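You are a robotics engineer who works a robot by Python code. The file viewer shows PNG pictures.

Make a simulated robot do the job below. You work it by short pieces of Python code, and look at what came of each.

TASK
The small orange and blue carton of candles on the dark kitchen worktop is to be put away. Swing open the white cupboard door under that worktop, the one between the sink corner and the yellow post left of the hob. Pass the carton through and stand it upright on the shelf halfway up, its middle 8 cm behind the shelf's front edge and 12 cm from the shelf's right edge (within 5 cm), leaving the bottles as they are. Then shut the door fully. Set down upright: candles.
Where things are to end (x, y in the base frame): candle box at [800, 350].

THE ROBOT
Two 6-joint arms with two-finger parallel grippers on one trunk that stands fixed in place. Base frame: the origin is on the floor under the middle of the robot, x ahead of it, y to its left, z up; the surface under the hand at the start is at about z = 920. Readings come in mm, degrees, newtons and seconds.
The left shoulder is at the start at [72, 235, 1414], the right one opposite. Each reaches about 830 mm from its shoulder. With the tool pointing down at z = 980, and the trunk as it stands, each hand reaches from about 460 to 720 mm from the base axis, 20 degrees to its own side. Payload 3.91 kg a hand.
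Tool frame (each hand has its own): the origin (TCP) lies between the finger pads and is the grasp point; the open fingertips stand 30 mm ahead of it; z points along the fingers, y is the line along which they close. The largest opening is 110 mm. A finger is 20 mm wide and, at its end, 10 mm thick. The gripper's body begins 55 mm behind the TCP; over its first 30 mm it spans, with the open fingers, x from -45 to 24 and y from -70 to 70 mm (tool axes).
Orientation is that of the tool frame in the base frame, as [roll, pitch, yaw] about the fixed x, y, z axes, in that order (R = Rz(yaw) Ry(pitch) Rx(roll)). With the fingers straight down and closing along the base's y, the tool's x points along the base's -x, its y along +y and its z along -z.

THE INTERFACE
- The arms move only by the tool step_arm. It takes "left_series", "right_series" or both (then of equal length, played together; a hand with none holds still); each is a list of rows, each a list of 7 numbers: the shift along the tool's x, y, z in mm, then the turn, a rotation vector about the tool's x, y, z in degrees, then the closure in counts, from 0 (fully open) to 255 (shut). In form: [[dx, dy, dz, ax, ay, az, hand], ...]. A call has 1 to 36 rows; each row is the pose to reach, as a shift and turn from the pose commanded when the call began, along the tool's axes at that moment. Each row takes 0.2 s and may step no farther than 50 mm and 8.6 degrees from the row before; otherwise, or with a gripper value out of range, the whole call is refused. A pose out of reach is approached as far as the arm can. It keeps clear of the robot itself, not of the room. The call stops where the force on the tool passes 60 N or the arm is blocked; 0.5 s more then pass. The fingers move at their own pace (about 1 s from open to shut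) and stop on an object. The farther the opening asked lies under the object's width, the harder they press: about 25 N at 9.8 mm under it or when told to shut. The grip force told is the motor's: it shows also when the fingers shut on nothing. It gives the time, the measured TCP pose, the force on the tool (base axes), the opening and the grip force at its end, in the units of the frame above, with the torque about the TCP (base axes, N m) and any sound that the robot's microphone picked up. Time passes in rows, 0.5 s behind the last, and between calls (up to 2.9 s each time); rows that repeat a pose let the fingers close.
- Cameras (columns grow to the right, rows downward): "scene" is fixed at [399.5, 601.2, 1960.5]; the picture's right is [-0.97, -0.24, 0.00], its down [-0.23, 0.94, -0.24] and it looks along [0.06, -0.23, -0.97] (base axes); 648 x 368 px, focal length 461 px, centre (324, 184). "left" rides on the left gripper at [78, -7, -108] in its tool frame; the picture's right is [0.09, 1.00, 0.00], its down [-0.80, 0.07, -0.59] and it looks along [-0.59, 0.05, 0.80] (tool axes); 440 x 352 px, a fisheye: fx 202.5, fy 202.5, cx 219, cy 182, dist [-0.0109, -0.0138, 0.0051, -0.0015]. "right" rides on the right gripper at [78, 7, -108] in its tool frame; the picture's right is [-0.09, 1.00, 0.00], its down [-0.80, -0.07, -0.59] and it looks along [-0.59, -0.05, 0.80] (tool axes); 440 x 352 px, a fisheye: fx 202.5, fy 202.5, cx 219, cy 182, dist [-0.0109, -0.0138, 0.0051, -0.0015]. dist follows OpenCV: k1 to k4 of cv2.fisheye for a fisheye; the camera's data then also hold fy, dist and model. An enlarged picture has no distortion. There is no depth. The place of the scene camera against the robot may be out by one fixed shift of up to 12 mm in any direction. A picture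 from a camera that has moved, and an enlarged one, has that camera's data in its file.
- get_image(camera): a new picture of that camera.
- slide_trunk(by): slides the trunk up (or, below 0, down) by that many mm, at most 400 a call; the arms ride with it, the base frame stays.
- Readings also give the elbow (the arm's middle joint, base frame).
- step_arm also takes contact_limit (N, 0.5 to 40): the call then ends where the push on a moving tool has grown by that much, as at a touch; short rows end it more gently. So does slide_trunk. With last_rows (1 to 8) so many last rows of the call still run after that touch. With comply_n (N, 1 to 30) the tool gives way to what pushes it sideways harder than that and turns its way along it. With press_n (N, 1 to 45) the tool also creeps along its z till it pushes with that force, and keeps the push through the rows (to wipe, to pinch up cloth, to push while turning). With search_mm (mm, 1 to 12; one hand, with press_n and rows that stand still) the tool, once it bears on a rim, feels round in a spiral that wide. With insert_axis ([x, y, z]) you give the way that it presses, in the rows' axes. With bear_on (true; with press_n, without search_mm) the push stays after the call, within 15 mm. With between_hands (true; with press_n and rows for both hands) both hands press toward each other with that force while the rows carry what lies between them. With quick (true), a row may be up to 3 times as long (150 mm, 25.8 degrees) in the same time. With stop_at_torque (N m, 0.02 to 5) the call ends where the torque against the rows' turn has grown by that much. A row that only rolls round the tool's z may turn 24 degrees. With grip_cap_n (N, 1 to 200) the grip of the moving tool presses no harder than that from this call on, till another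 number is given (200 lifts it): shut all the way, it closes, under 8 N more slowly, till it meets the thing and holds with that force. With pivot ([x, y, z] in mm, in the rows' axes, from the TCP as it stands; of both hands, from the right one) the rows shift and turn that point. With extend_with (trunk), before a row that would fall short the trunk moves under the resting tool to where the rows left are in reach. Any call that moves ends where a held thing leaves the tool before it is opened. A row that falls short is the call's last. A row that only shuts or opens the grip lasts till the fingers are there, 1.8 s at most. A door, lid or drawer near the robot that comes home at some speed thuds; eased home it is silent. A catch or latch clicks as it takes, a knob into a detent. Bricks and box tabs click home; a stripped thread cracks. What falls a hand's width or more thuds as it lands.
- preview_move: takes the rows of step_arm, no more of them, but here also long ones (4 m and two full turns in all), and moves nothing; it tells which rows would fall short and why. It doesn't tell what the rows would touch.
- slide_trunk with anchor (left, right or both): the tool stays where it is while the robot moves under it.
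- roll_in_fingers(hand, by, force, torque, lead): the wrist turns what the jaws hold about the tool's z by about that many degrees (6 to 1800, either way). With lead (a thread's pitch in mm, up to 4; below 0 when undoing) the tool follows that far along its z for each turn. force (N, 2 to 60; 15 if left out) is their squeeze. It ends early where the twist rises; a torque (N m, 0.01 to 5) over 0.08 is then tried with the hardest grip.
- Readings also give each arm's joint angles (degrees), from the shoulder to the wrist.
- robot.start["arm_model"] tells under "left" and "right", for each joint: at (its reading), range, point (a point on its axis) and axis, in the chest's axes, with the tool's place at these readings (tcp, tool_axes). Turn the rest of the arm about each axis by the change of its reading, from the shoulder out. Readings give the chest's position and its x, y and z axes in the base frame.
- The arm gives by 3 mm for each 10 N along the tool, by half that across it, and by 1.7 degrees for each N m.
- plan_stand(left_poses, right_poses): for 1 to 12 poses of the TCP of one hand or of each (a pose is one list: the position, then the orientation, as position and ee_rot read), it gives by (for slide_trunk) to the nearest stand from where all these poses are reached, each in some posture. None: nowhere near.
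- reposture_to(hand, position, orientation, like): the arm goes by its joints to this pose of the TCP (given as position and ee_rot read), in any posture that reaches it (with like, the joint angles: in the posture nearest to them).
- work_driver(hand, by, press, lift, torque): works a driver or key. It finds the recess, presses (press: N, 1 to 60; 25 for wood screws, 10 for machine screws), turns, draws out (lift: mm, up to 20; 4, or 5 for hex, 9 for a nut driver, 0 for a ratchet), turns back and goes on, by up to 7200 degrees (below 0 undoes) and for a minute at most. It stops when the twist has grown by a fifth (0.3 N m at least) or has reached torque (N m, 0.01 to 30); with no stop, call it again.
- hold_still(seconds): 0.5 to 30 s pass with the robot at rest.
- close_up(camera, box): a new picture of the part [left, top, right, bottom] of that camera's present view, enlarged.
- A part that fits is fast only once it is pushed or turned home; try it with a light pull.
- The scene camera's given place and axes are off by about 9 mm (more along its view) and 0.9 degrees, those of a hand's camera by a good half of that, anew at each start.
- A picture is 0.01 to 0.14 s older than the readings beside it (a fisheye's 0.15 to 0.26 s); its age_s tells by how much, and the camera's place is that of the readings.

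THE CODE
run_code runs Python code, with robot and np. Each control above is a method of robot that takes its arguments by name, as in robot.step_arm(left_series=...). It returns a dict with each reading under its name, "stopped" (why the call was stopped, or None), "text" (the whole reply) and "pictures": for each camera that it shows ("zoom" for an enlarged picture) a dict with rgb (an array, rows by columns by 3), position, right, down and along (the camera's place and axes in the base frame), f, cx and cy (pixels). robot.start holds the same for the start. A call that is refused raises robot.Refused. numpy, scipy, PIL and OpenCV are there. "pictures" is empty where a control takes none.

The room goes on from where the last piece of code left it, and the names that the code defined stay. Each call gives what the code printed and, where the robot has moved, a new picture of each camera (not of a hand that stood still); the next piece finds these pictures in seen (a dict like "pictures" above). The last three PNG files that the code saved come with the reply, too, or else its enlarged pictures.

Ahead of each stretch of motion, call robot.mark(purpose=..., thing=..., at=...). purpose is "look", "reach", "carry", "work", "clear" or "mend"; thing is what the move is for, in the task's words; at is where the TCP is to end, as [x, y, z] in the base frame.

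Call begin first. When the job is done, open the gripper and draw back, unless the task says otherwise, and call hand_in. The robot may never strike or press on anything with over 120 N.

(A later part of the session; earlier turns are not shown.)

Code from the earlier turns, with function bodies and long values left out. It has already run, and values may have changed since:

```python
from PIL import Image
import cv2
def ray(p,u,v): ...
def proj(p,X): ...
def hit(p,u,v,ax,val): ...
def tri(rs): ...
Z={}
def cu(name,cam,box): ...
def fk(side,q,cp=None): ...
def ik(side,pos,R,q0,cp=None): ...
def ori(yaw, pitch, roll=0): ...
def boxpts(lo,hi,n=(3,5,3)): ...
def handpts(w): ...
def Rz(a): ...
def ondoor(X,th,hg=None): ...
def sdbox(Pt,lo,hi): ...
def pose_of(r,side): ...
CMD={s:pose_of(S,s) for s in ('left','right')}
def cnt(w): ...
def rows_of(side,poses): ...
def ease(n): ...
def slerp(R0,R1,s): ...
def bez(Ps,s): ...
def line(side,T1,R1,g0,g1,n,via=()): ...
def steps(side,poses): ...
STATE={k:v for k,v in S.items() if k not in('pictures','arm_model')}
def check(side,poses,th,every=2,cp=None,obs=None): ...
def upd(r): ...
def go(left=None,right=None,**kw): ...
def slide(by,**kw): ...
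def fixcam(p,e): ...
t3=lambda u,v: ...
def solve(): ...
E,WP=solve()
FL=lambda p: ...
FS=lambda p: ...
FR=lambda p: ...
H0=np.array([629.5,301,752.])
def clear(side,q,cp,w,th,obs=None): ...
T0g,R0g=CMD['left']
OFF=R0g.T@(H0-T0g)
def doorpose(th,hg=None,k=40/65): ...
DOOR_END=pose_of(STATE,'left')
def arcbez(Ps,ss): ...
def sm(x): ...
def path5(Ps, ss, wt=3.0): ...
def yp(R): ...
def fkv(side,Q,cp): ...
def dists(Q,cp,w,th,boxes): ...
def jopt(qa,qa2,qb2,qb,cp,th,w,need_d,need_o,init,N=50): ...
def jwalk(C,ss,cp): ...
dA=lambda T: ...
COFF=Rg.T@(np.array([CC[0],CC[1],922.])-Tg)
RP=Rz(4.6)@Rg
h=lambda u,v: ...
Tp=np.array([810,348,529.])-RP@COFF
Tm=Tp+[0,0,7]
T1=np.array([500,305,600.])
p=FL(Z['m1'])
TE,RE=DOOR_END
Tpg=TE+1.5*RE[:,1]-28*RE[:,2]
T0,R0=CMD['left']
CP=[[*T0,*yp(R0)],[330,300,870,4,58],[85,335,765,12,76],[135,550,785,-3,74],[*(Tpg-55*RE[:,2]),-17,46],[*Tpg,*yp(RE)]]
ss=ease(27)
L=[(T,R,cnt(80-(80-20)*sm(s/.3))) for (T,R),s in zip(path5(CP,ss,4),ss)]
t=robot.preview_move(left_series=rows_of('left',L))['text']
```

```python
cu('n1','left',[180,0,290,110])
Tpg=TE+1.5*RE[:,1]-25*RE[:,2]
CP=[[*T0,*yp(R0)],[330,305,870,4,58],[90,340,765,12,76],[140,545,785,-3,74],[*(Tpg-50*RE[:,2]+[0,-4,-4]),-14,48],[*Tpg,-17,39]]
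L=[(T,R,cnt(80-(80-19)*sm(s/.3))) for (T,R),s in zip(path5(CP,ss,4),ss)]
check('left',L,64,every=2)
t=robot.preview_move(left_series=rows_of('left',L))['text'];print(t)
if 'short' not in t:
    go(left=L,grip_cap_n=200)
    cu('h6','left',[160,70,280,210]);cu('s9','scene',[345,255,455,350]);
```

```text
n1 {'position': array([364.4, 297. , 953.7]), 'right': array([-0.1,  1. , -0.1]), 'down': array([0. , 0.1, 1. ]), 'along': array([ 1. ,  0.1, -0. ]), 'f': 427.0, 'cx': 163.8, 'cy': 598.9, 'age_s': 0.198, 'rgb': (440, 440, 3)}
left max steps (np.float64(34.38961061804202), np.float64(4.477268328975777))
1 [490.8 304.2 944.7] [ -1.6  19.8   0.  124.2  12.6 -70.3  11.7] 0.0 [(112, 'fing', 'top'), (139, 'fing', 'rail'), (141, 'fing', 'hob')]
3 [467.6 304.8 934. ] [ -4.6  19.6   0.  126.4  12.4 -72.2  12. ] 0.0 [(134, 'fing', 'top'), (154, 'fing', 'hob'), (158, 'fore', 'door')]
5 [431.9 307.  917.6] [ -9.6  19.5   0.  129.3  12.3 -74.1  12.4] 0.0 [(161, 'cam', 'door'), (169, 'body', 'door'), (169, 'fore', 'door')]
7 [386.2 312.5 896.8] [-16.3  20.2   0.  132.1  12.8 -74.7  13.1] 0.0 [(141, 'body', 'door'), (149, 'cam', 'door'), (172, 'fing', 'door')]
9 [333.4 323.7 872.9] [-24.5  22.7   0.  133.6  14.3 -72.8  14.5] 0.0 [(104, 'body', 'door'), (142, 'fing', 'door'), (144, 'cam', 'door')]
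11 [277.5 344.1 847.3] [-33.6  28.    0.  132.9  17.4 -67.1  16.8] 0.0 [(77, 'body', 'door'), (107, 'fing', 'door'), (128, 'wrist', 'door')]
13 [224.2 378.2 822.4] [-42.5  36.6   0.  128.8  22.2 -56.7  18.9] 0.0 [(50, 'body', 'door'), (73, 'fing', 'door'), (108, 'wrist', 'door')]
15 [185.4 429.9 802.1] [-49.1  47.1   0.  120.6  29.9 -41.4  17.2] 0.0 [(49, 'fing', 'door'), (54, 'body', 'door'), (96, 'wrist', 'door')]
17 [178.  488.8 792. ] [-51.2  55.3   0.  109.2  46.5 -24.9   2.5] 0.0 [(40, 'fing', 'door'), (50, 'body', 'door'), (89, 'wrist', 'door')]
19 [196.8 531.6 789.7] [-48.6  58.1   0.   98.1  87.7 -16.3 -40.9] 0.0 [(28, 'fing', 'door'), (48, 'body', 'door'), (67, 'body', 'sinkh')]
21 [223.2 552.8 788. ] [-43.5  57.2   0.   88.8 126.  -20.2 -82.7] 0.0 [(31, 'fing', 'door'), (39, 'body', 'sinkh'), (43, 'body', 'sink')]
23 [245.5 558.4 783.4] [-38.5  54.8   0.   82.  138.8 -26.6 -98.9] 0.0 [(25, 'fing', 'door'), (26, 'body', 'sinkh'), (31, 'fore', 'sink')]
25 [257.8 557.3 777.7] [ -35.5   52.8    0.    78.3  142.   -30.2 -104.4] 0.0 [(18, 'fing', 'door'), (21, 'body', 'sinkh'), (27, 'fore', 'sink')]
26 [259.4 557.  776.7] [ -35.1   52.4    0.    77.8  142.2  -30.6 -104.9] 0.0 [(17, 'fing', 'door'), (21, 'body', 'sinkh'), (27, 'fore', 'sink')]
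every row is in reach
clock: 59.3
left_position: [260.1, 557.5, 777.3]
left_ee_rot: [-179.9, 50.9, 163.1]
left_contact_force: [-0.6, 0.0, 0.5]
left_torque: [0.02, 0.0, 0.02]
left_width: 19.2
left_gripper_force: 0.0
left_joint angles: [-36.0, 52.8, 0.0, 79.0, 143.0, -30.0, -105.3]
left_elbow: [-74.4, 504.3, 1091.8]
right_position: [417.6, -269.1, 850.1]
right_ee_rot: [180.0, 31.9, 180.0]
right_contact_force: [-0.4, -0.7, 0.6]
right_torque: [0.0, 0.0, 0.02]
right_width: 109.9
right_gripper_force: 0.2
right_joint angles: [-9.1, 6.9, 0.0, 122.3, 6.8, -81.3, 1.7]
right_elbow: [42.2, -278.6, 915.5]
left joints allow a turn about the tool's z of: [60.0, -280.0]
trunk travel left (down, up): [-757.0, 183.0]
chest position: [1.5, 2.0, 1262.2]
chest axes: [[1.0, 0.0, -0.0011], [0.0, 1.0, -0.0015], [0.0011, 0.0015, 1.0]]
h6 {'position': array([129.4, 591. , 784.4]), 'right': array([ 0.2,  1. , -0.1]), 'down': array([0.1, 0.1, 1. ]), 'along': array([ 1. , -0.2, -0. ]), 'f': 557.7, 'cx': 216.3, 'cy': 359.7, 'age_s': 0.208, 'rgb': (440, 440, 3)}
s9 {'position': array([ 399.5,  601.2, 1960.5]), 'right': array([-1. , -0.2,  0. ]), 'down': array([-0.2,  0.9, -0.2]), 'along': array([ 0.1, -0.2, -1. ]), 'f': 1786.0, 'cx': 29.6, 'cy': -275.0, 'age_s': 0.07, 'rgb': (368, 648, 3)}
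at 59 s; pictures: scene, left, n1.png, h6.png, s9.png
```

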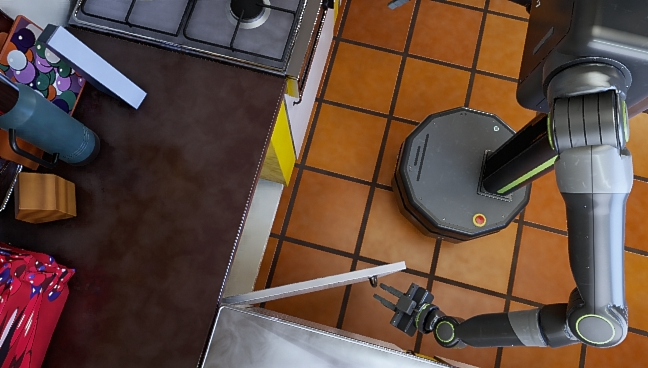

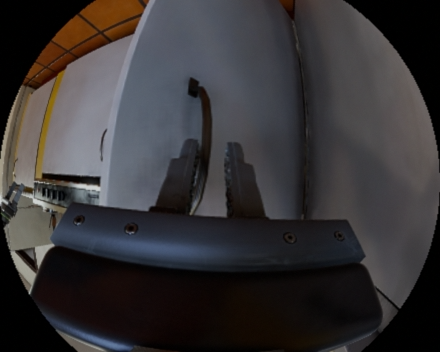

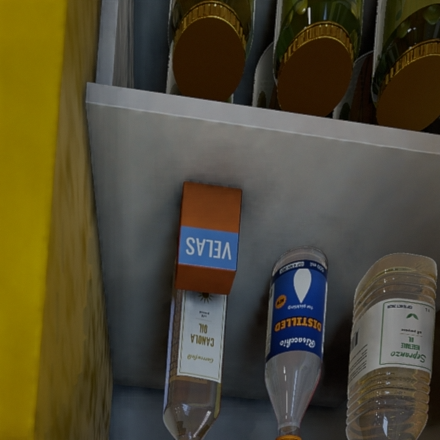

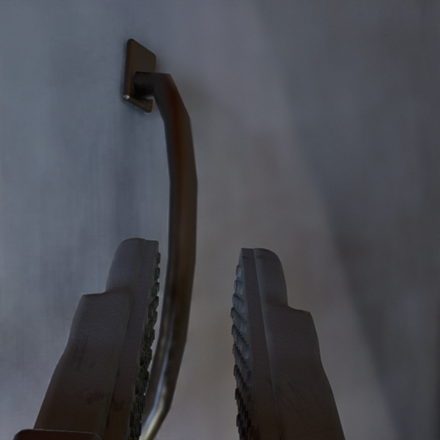

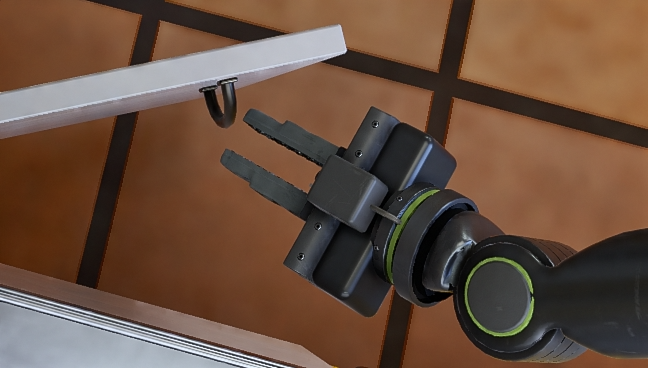

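```python
print('carton corners',tri([ray(FL(Z['n1']),183,181),ray(FL(Z['m1']),*h(376,343))]),tri([ray(FL(Z['n1']),242,189),ray(FL(Z['m1']),*h(568,358))]),'shelf',tri([ray(FL(Z['n1']),86,101),ray(FL(Z['m1']),*h(39,272))]))
for t in (63.5,64,64.5): print(t,proj(FL(Z['h6']),ondoor(H0,t)),proj(FL(Z['h6']),ondoor(WP['low'],t)),proj(FL(Z['h5']),ondoor(H0,t)))
us=[proj(FL(Z['h6']),ondoor(H0,t))[0] for t in (63,65)]
TH=float(np.interp(182,us,[63,65]));print(TH)
CMD['left']=pose_of(STATE,'left')
Tq,Rq=doorpose(TH);Tq=Tq+OFF[1]*Rq[:,1];print(Tq,TE)
OFF2=OFF*[1,0,1]
def doorpose2(th,k=40/65):
    R=Rz(-k*th)@R0g; return ondoor(H0,th)-R@OFF2,R
if abs(TH-64)<0.7:
    L=line('left',Tq+1.0*Rq[:,1],Rq,cnt(19),cnt(19),5)+[(Tq+1.0*Rq[:,1],Rq,255)]
    r=go(left=L)
    if not r['stopped'] and 6<r['left_width']<11:
        ths=TH+(2.0-TH)*ease(30)
        L=[(*doorpose2(t),255) for t in ths]
        check('left',L,ths,every=5)
        t=robot.preview_move(left_series=rows_of('left',L))['text'];print(t)
        if 'short' not in t:
            robot.mark(purpose='work',thing='white cupboard door (shut)',at=[float(v) for v in doorpose2(0)[0]])
            go(left=L)
    cu('h7','left',[90,70,280,210]);cu('s10','scene',[245,120,345,190]);
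```

```text
carton corners (array([789.2, 318.9, 532.8]), [0.5, 0.5]) (array([789.4, 378.2, 532.5]), [0.2, 0.2]) shelf (array([734. , 228.8, 531.5]), [0.2, 0.2])
63.5 [174.  262.8] [134.1  82.6] [189.6 298.1]
64 [182.9 262. ] [141.2  79.6] [199.7 297.9]
64.5 [192.1 261.2] [148.5  76.6] [210.1 297.8]
63.91685927196723
[279.9 548.3 760.6] [277.8 548.7 761.8]
clock: 61.6
left_position: [278.7, 550.6, 760.1]
left_ee_rot: [179.9, 52.9, 160.0]
left_contact_force: [-2.5, -1.8, -0.4]
left_torque: [-0.11, 0.16, -0.01]
left_width: 8.0
left_gripper_force: 25.0
left_joint angles: [-30.7, 49.3, 0.0, 73.8, 139.5, -34.6, -107.0]
left_elbow: [-56.7, 492.9, 1066.1]
right_position: [417.5, -269.2, 850.1]
right_ee_rot: [180.0, 31.9, 180.0]
right_contact_force: [1.0, 0.2, 0.3]
right_torque: [-0.03, 0.02, 0.01]
right_width: 109.9
right_gripper_force: 0.0
right_joint angles: [-9.1, 6.9, 0.0, 122.3, 6.8, -81.3, 1.7]
right_elbow: [45.9, -275.3, 918.8]
left joints allow a turn about the tool's z of: [60.0, -280.0]
trunk travel left (down, up): [-757.0, 183.0]
chest position: [1.3, 1.6, 1262.2]
chest axes: [[1.0, 0.0001, -0.0009], [-0.0001, 1.0, -0.0012], [0.0009, 0.0012, 1.0]]
left max steps (np.float64(21.391388111075774), np.float64(1.902311710509674))
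4 [292.7 519.1 760.6] [-30.5  46.5   0.   80.  130.9 -27.3 -98. ] 0.0 [(3, 'fing', 'door'), (16, 'body', 'door'), (65, 'fore', 'sink')]
9 [334.2 451.5 760.6] [-28.4  37.4   0.   92.2  84.2 -17.4 -54. ] 0.0 [(3, 'fing', 'door'), (22, 'body', 'door'), (76, 'wrist', 'door')]
14 [406.6 378.3 760.6] [-19.3  22.3   0.   97.5  26.6 -25.4  -5.4] 0.0 [(4, 'fing', 'door'), (29, 'body', 'door'), (83, 'wrist', 'door')]
19 [495.1 326.1 760.6] [ -6.   10.    0.   91.3  -1.1 -33.2  13.7] 0.0 [(4, 'fing', 'door'), (36, 'body', 'door'), (89, 'wrist', 'door')]
24 [570.5 302.5 760.6] [  6.5   5.1   0.   79.  -17.8 -35.7  28.9] 0.0 [(5, 'fing', 'door'), (42, 'body', 'door'), (83, 'fing', 'post')]
29 [601.7 297.4 760.6] [ 12.1   4.2   0.   72.2 -23.7 -36.1  35.7] 0.0 [(5, 'fing', 'door'), (44, 'body', 'door'), (60, 'body', 'post')]
every row is in reach
clock: 68.5
left_position: [602.2, 295.6, 760.6]
left_ee_rot: [-179.9, 53.0, -161.8]
left_contact_force: [2.0, 1.3, 0.0]
left_torque: [-0.05, 0.2, -0.03]
left_width: 8.0
left_gripper_force: 24.7
left_joint angles: [10.8, 3.8, 0.0, 74.5, -23.1, -36.5, 34.5]
left_elbow: [168.1, 256.9, 921.8]
right_position: [418.4, -269.9, 850.8]
right_ee_rot: [180.0, 31.9, 180.0]
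right_contact_force: [-0.8, 0.3, -1.0]
right_torque: [0.01, 0.01, -0.01]
right_width: 109.9
right_gripper_force: 0.1
right_joint angles: [-9.4, 6.9, 0.0, 122.7, 6.8, -81.3, 1.7]
right_elbow: [40.0, -277.9, 914.9]
left joints allow a turn about the tool's z of: [200.0, -130.0]
trunk travel left (down, up): [-757.0, 183.0]
chest position: [3.4, 0.2, 1261.6]
chest axes: [[1.0, 0.0001, -0.0035], [-0.0001, 1.0, -0.0005], [0.0035, 0.0005, 1.0]]
h7 {'position': array([476.2, 248.3, 763. ]), 'right': array([-0.4,  0.9, -0.1]), 'down': array([-0. ,  0.1,  1. ]), 'along': array([ 0.9,  0.4, -0. ]), 'f': 360.5, 'cx': 313.1, 'cy': 326.4, 'age_s': 0.21, 'rgb': (440, 440, 3)}
s10 {'position': array([ 399.5,  601.2, 1960.5]), 'right': array([-1. , -0.2,  0. ]), 'down': array([-0.2,  0.9, -0.2]), 'along': array([ 0.1, -0.2, -1. ]), 'f': 2423.8, 'cx': 476.5, 'cy': 336.5, 'age_s': 0.105, 'rgb': (368, 648, 3)}
at 69 s; pictures: scene, left, h7.png, s10.png
```

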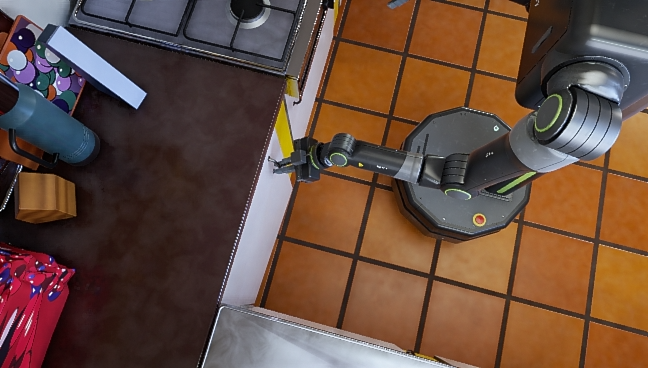

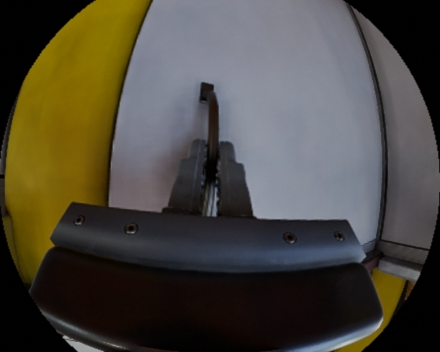

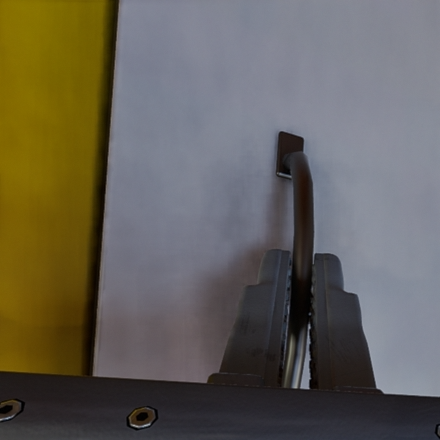

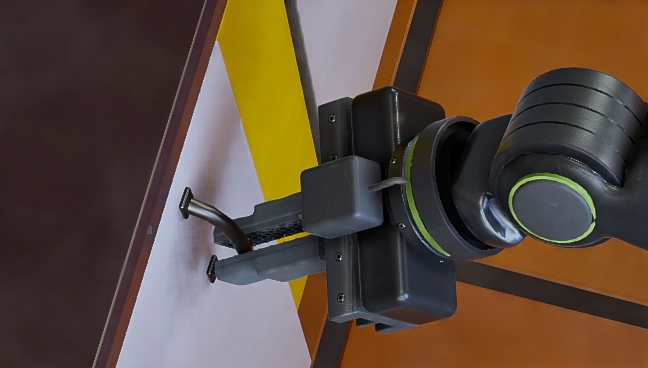

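```python
L=[(*doorpose2(t),255) for t in (1.6,1.1,0.65,0.3,0.05,-0.15,-0.35,-0.55,-0.75)]
go(left=L,contact_limit=9)
p=cu('hs2','scene',[240,130,320,190])
Image.fromarray(np.vstack([Z['hs']['rgb'],p['rgb']])).save('cmp.png')
```

```text
clock: 70.6
left_position: [619.2, 294.4, 759.6]
left_ee_rot: [-179.9, 53.1, -159.7]
left_contact_force: [0.2, 2.2, -1.0]
left_torque: [0.04, 0.04, 0.13]
left_width: 8.0
left_gripper_force: 25.9
left_joint angles: [14.1, 3.4, 0.0, 70.2, -27.0, -36.8, 39.4]
left_elbow: [185.9, 253.9, 928.3]
right_position: [418.2, -269.8, 850.9]
right_ee_rot: [180.0, 31.9, 180.0]
right_contact_force: [-0.1, -1.3, 0.3]
right_torque: [0.0, 0.02, 0.03]
right_width: 109.9
right_gripper_force: 0.2
right_joint angles: [-9.4, 6.9, 0.0, 122.8, 6.8, -81.3, 1.7]
right_elbow: [38.9, -279.3, 917.0]
left joints allow a turn about the tool's z of: [210.0, -130.0]
trunk travel left (down, up): [-757.0, 183.0]
chest position: [3.2, 0.2, 1261.7]
chest axes: [[1.0, 0.0001, -0.0034], [-0.0001, 1.0, -0.0005], [0.0034, 0.0005, 1.0]]
heard: click
hs2 {'position': array([ 399.5,  601.2, 1960.5]), 'right': array([-1. , -0.2,  0. ]), 'down': array([-0.2,  0.9, -0.2]), 'along': array([ 0.1, -0.2, -1. ]), 'f': 2827.8, 'cx': 593.9, 'cy': 331.2, 'age_s': 0.084, 'rgb': (368, 648, 3)}
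at 71 s; pictures: scene, left, hs2.png, cmp.png
```

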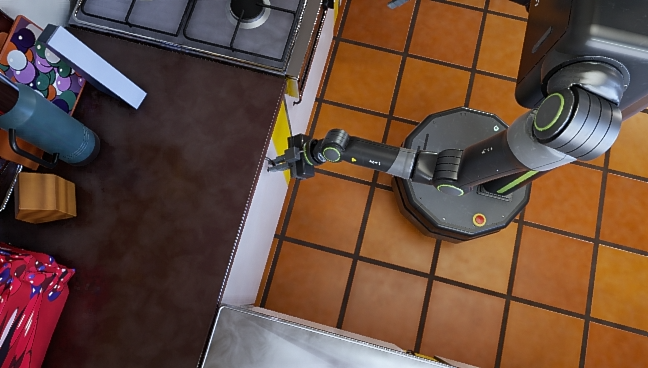

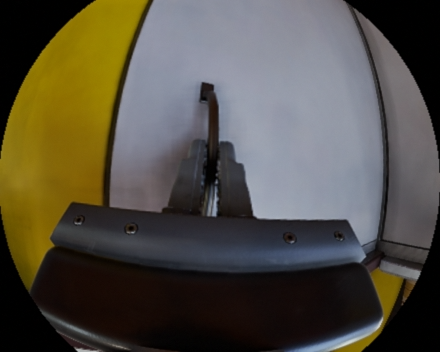

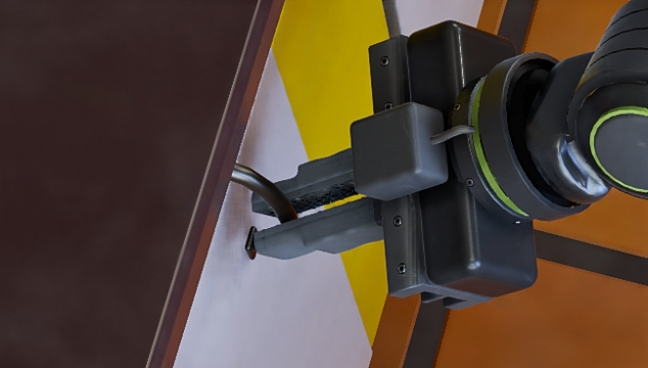

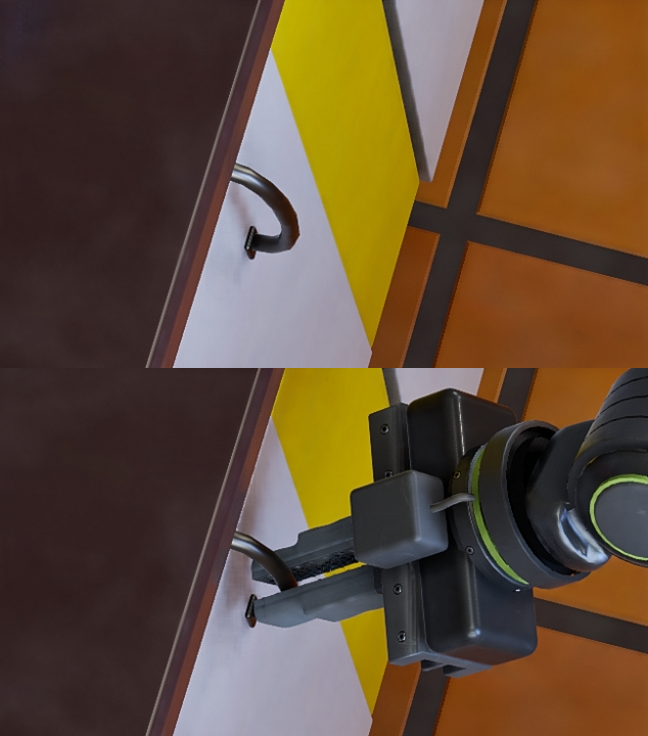

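```python
CMD['left']=pose_of(STATE,'left');T0,R0=CMD['left']
T1=T0-130*R0[:,2]+[-20,15,-10]
ps=line('left',T1,R0,0,0,11,via=[T0-70*R0[:,2]])
L=[(T0,R0,cnt(19))]*2+[(T,R,cnt(19+91*sm((s-.25)/.7))) for (T,R,g),s in zip(ps,ease(11))]
check('left',L,0)
robot.mark(purpose='clear',thing='white cupboard door handle',at=[float(v) for v in T1])
go(left=L)
p=cu('hs3','scene',[240,130,320,190])
Image.fromarray(np.vstack([Z['hs']['rgb'],p['rgb']])).save('cmp.png')
g=lambda a:cv2.cvtColor(a,cv2.COLOR_RGB2GRAY).astype(np.float32)
m=cv2.matchTemplate(g(p['rgb'])[160:290,220:330],g(Z['hs']['rgb'])[180:270,240:310],cv2.TM_CCOEFF_NORMED);print(np.array(cv2.minMaxLoc(m)[3])-20,m.max())
```

```text
left max steps (np.float64(18.69105458868048), np.float64(0.0))
1 [619.2 294.4 759.6] [ 15.1   4.    0.   68.1 -26.7 -36.   39.9] 0.0 [(0, 'fing', 'door'), (41, 'body', 'door'), (41, 'body', 'post')]
3 [609.9 291.2 766.8] [ 13.2   3.4   0.   72.1 -26.  -37.9  38.2] 0.0 [(9, 'fing', 'door'), (50, 'body', 'post'), (51, 'body', 'door')]
5 [586.5 284.4 783.4] [  9.    1.9   0.   80.9 -24.7 -41.8  34.4] 0.0 [(32, 'fing', 'door'), (56, 'fing', 'post'), (69, 'body', 'top')]
7 [555.5 278.2 802.2] [  3.9   0.    0.   90.6 -23.7 -45.8  30.2] 0.0 [(57, 'fing', 'door'), (61, 'fing', 'post'), (88, 'fing', 'rail')]
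9 [525.  274.7 817.6] [ -0.9  -1.7   0.   98.8 -22.8 -48.4  26.5] 0.0 [(80, 'fing', 'door'), (80, 'fing', 'post'), (93, 'fing', 'hob')]
11 [504.6 273.6 826.4] [ -4.1  -2.8   0.  103.6 -22.3 -49.6  24.3] 0.0 [(95, 'fing', 'hob'), (99, 'fing', 'door'), (99, 'fing', 'post')]
12 [501.6 273.5 827.7] [ -4.6  -3.    0.  104.3 -22.2 -49.8  24. ] 0.0 [(96, 'fing', 'hob'), (102, 'fing', 'door'), (102, 'fing', 'post')]
clock: 74.6
left_position: [502.3, 273.3, 829.1]
left_ee_rot: [-180.0, 53.1, -159.9]
left_contact_force: [0.0, -0.2, 0.3]
left_torque: [0.01, 0.0, 0.02]
left_width: 108.9
left_gripper_force: 0.1
left_joint angles: [-5.1, -3.9, 0.0, 105.2, -22.6, -49.8, 23.2]
left_elbow: [70.7, 212.9, 912.4]
right_position: [418.1, -270.4, 850.8]
right_ee_rot: [179.9, 31.9, 180.0]
right_contact_force: [0.1, -0.3, 0.5]
right_torque: [0.0, 0.01, -0.01]
right_width: 109.9
right_gripper_force: 0.1
right_joint angles: [-9.2, 6.9, 0.0, 122.6, 6.8, -81.3, 1.7]
right_elbow: [44.7, -275.1, 915.2]
left joints allow a turn about the tool's z of: [190.0, -140.0]
trunk travel left (down, up): [-757.0, 183.0]
chest position: [1.9, -0.0, 1261.6]
chest axes: [[1.0, 0.0, -0.0022], [0.0, 1.0, 0.0002], [0.0022, -0.0002, 1.0]]
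hs3 {'position': array([ 399.5,  601.2, 1960.5]), 'right': array([-1. , -0.2,  0. ]), 'down': array([-0.2,  0.9, -0.2]), 'along': array([ 0.1, -0.2, -1. ]), 'f': 2827.8, 'cx': 593.9, 'cy': 331.2, 'age_s': 0.057, 'rgb': (368, 648, 3)}
[0 0] 0.99880844
at 75 s; pictures: scene, left, hs3.png, cmp.png
```

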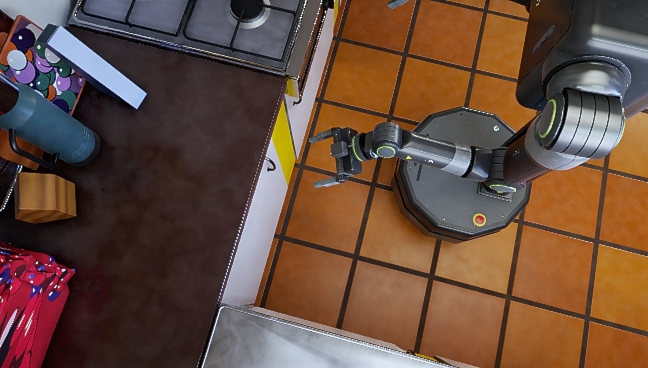

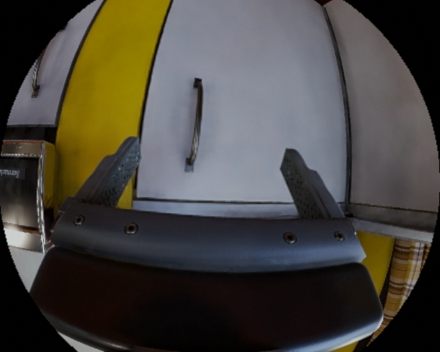

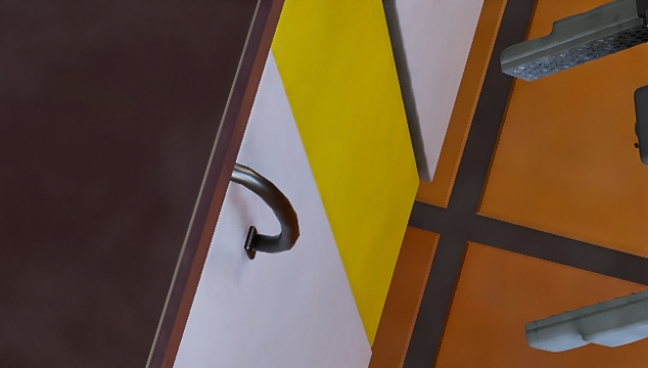

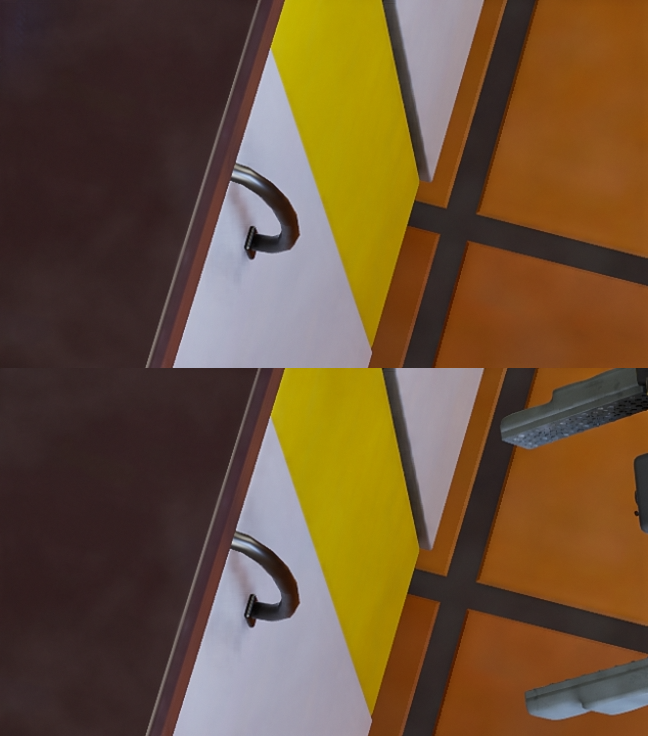

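Request:
hand_in()

```text
Handed in.
```

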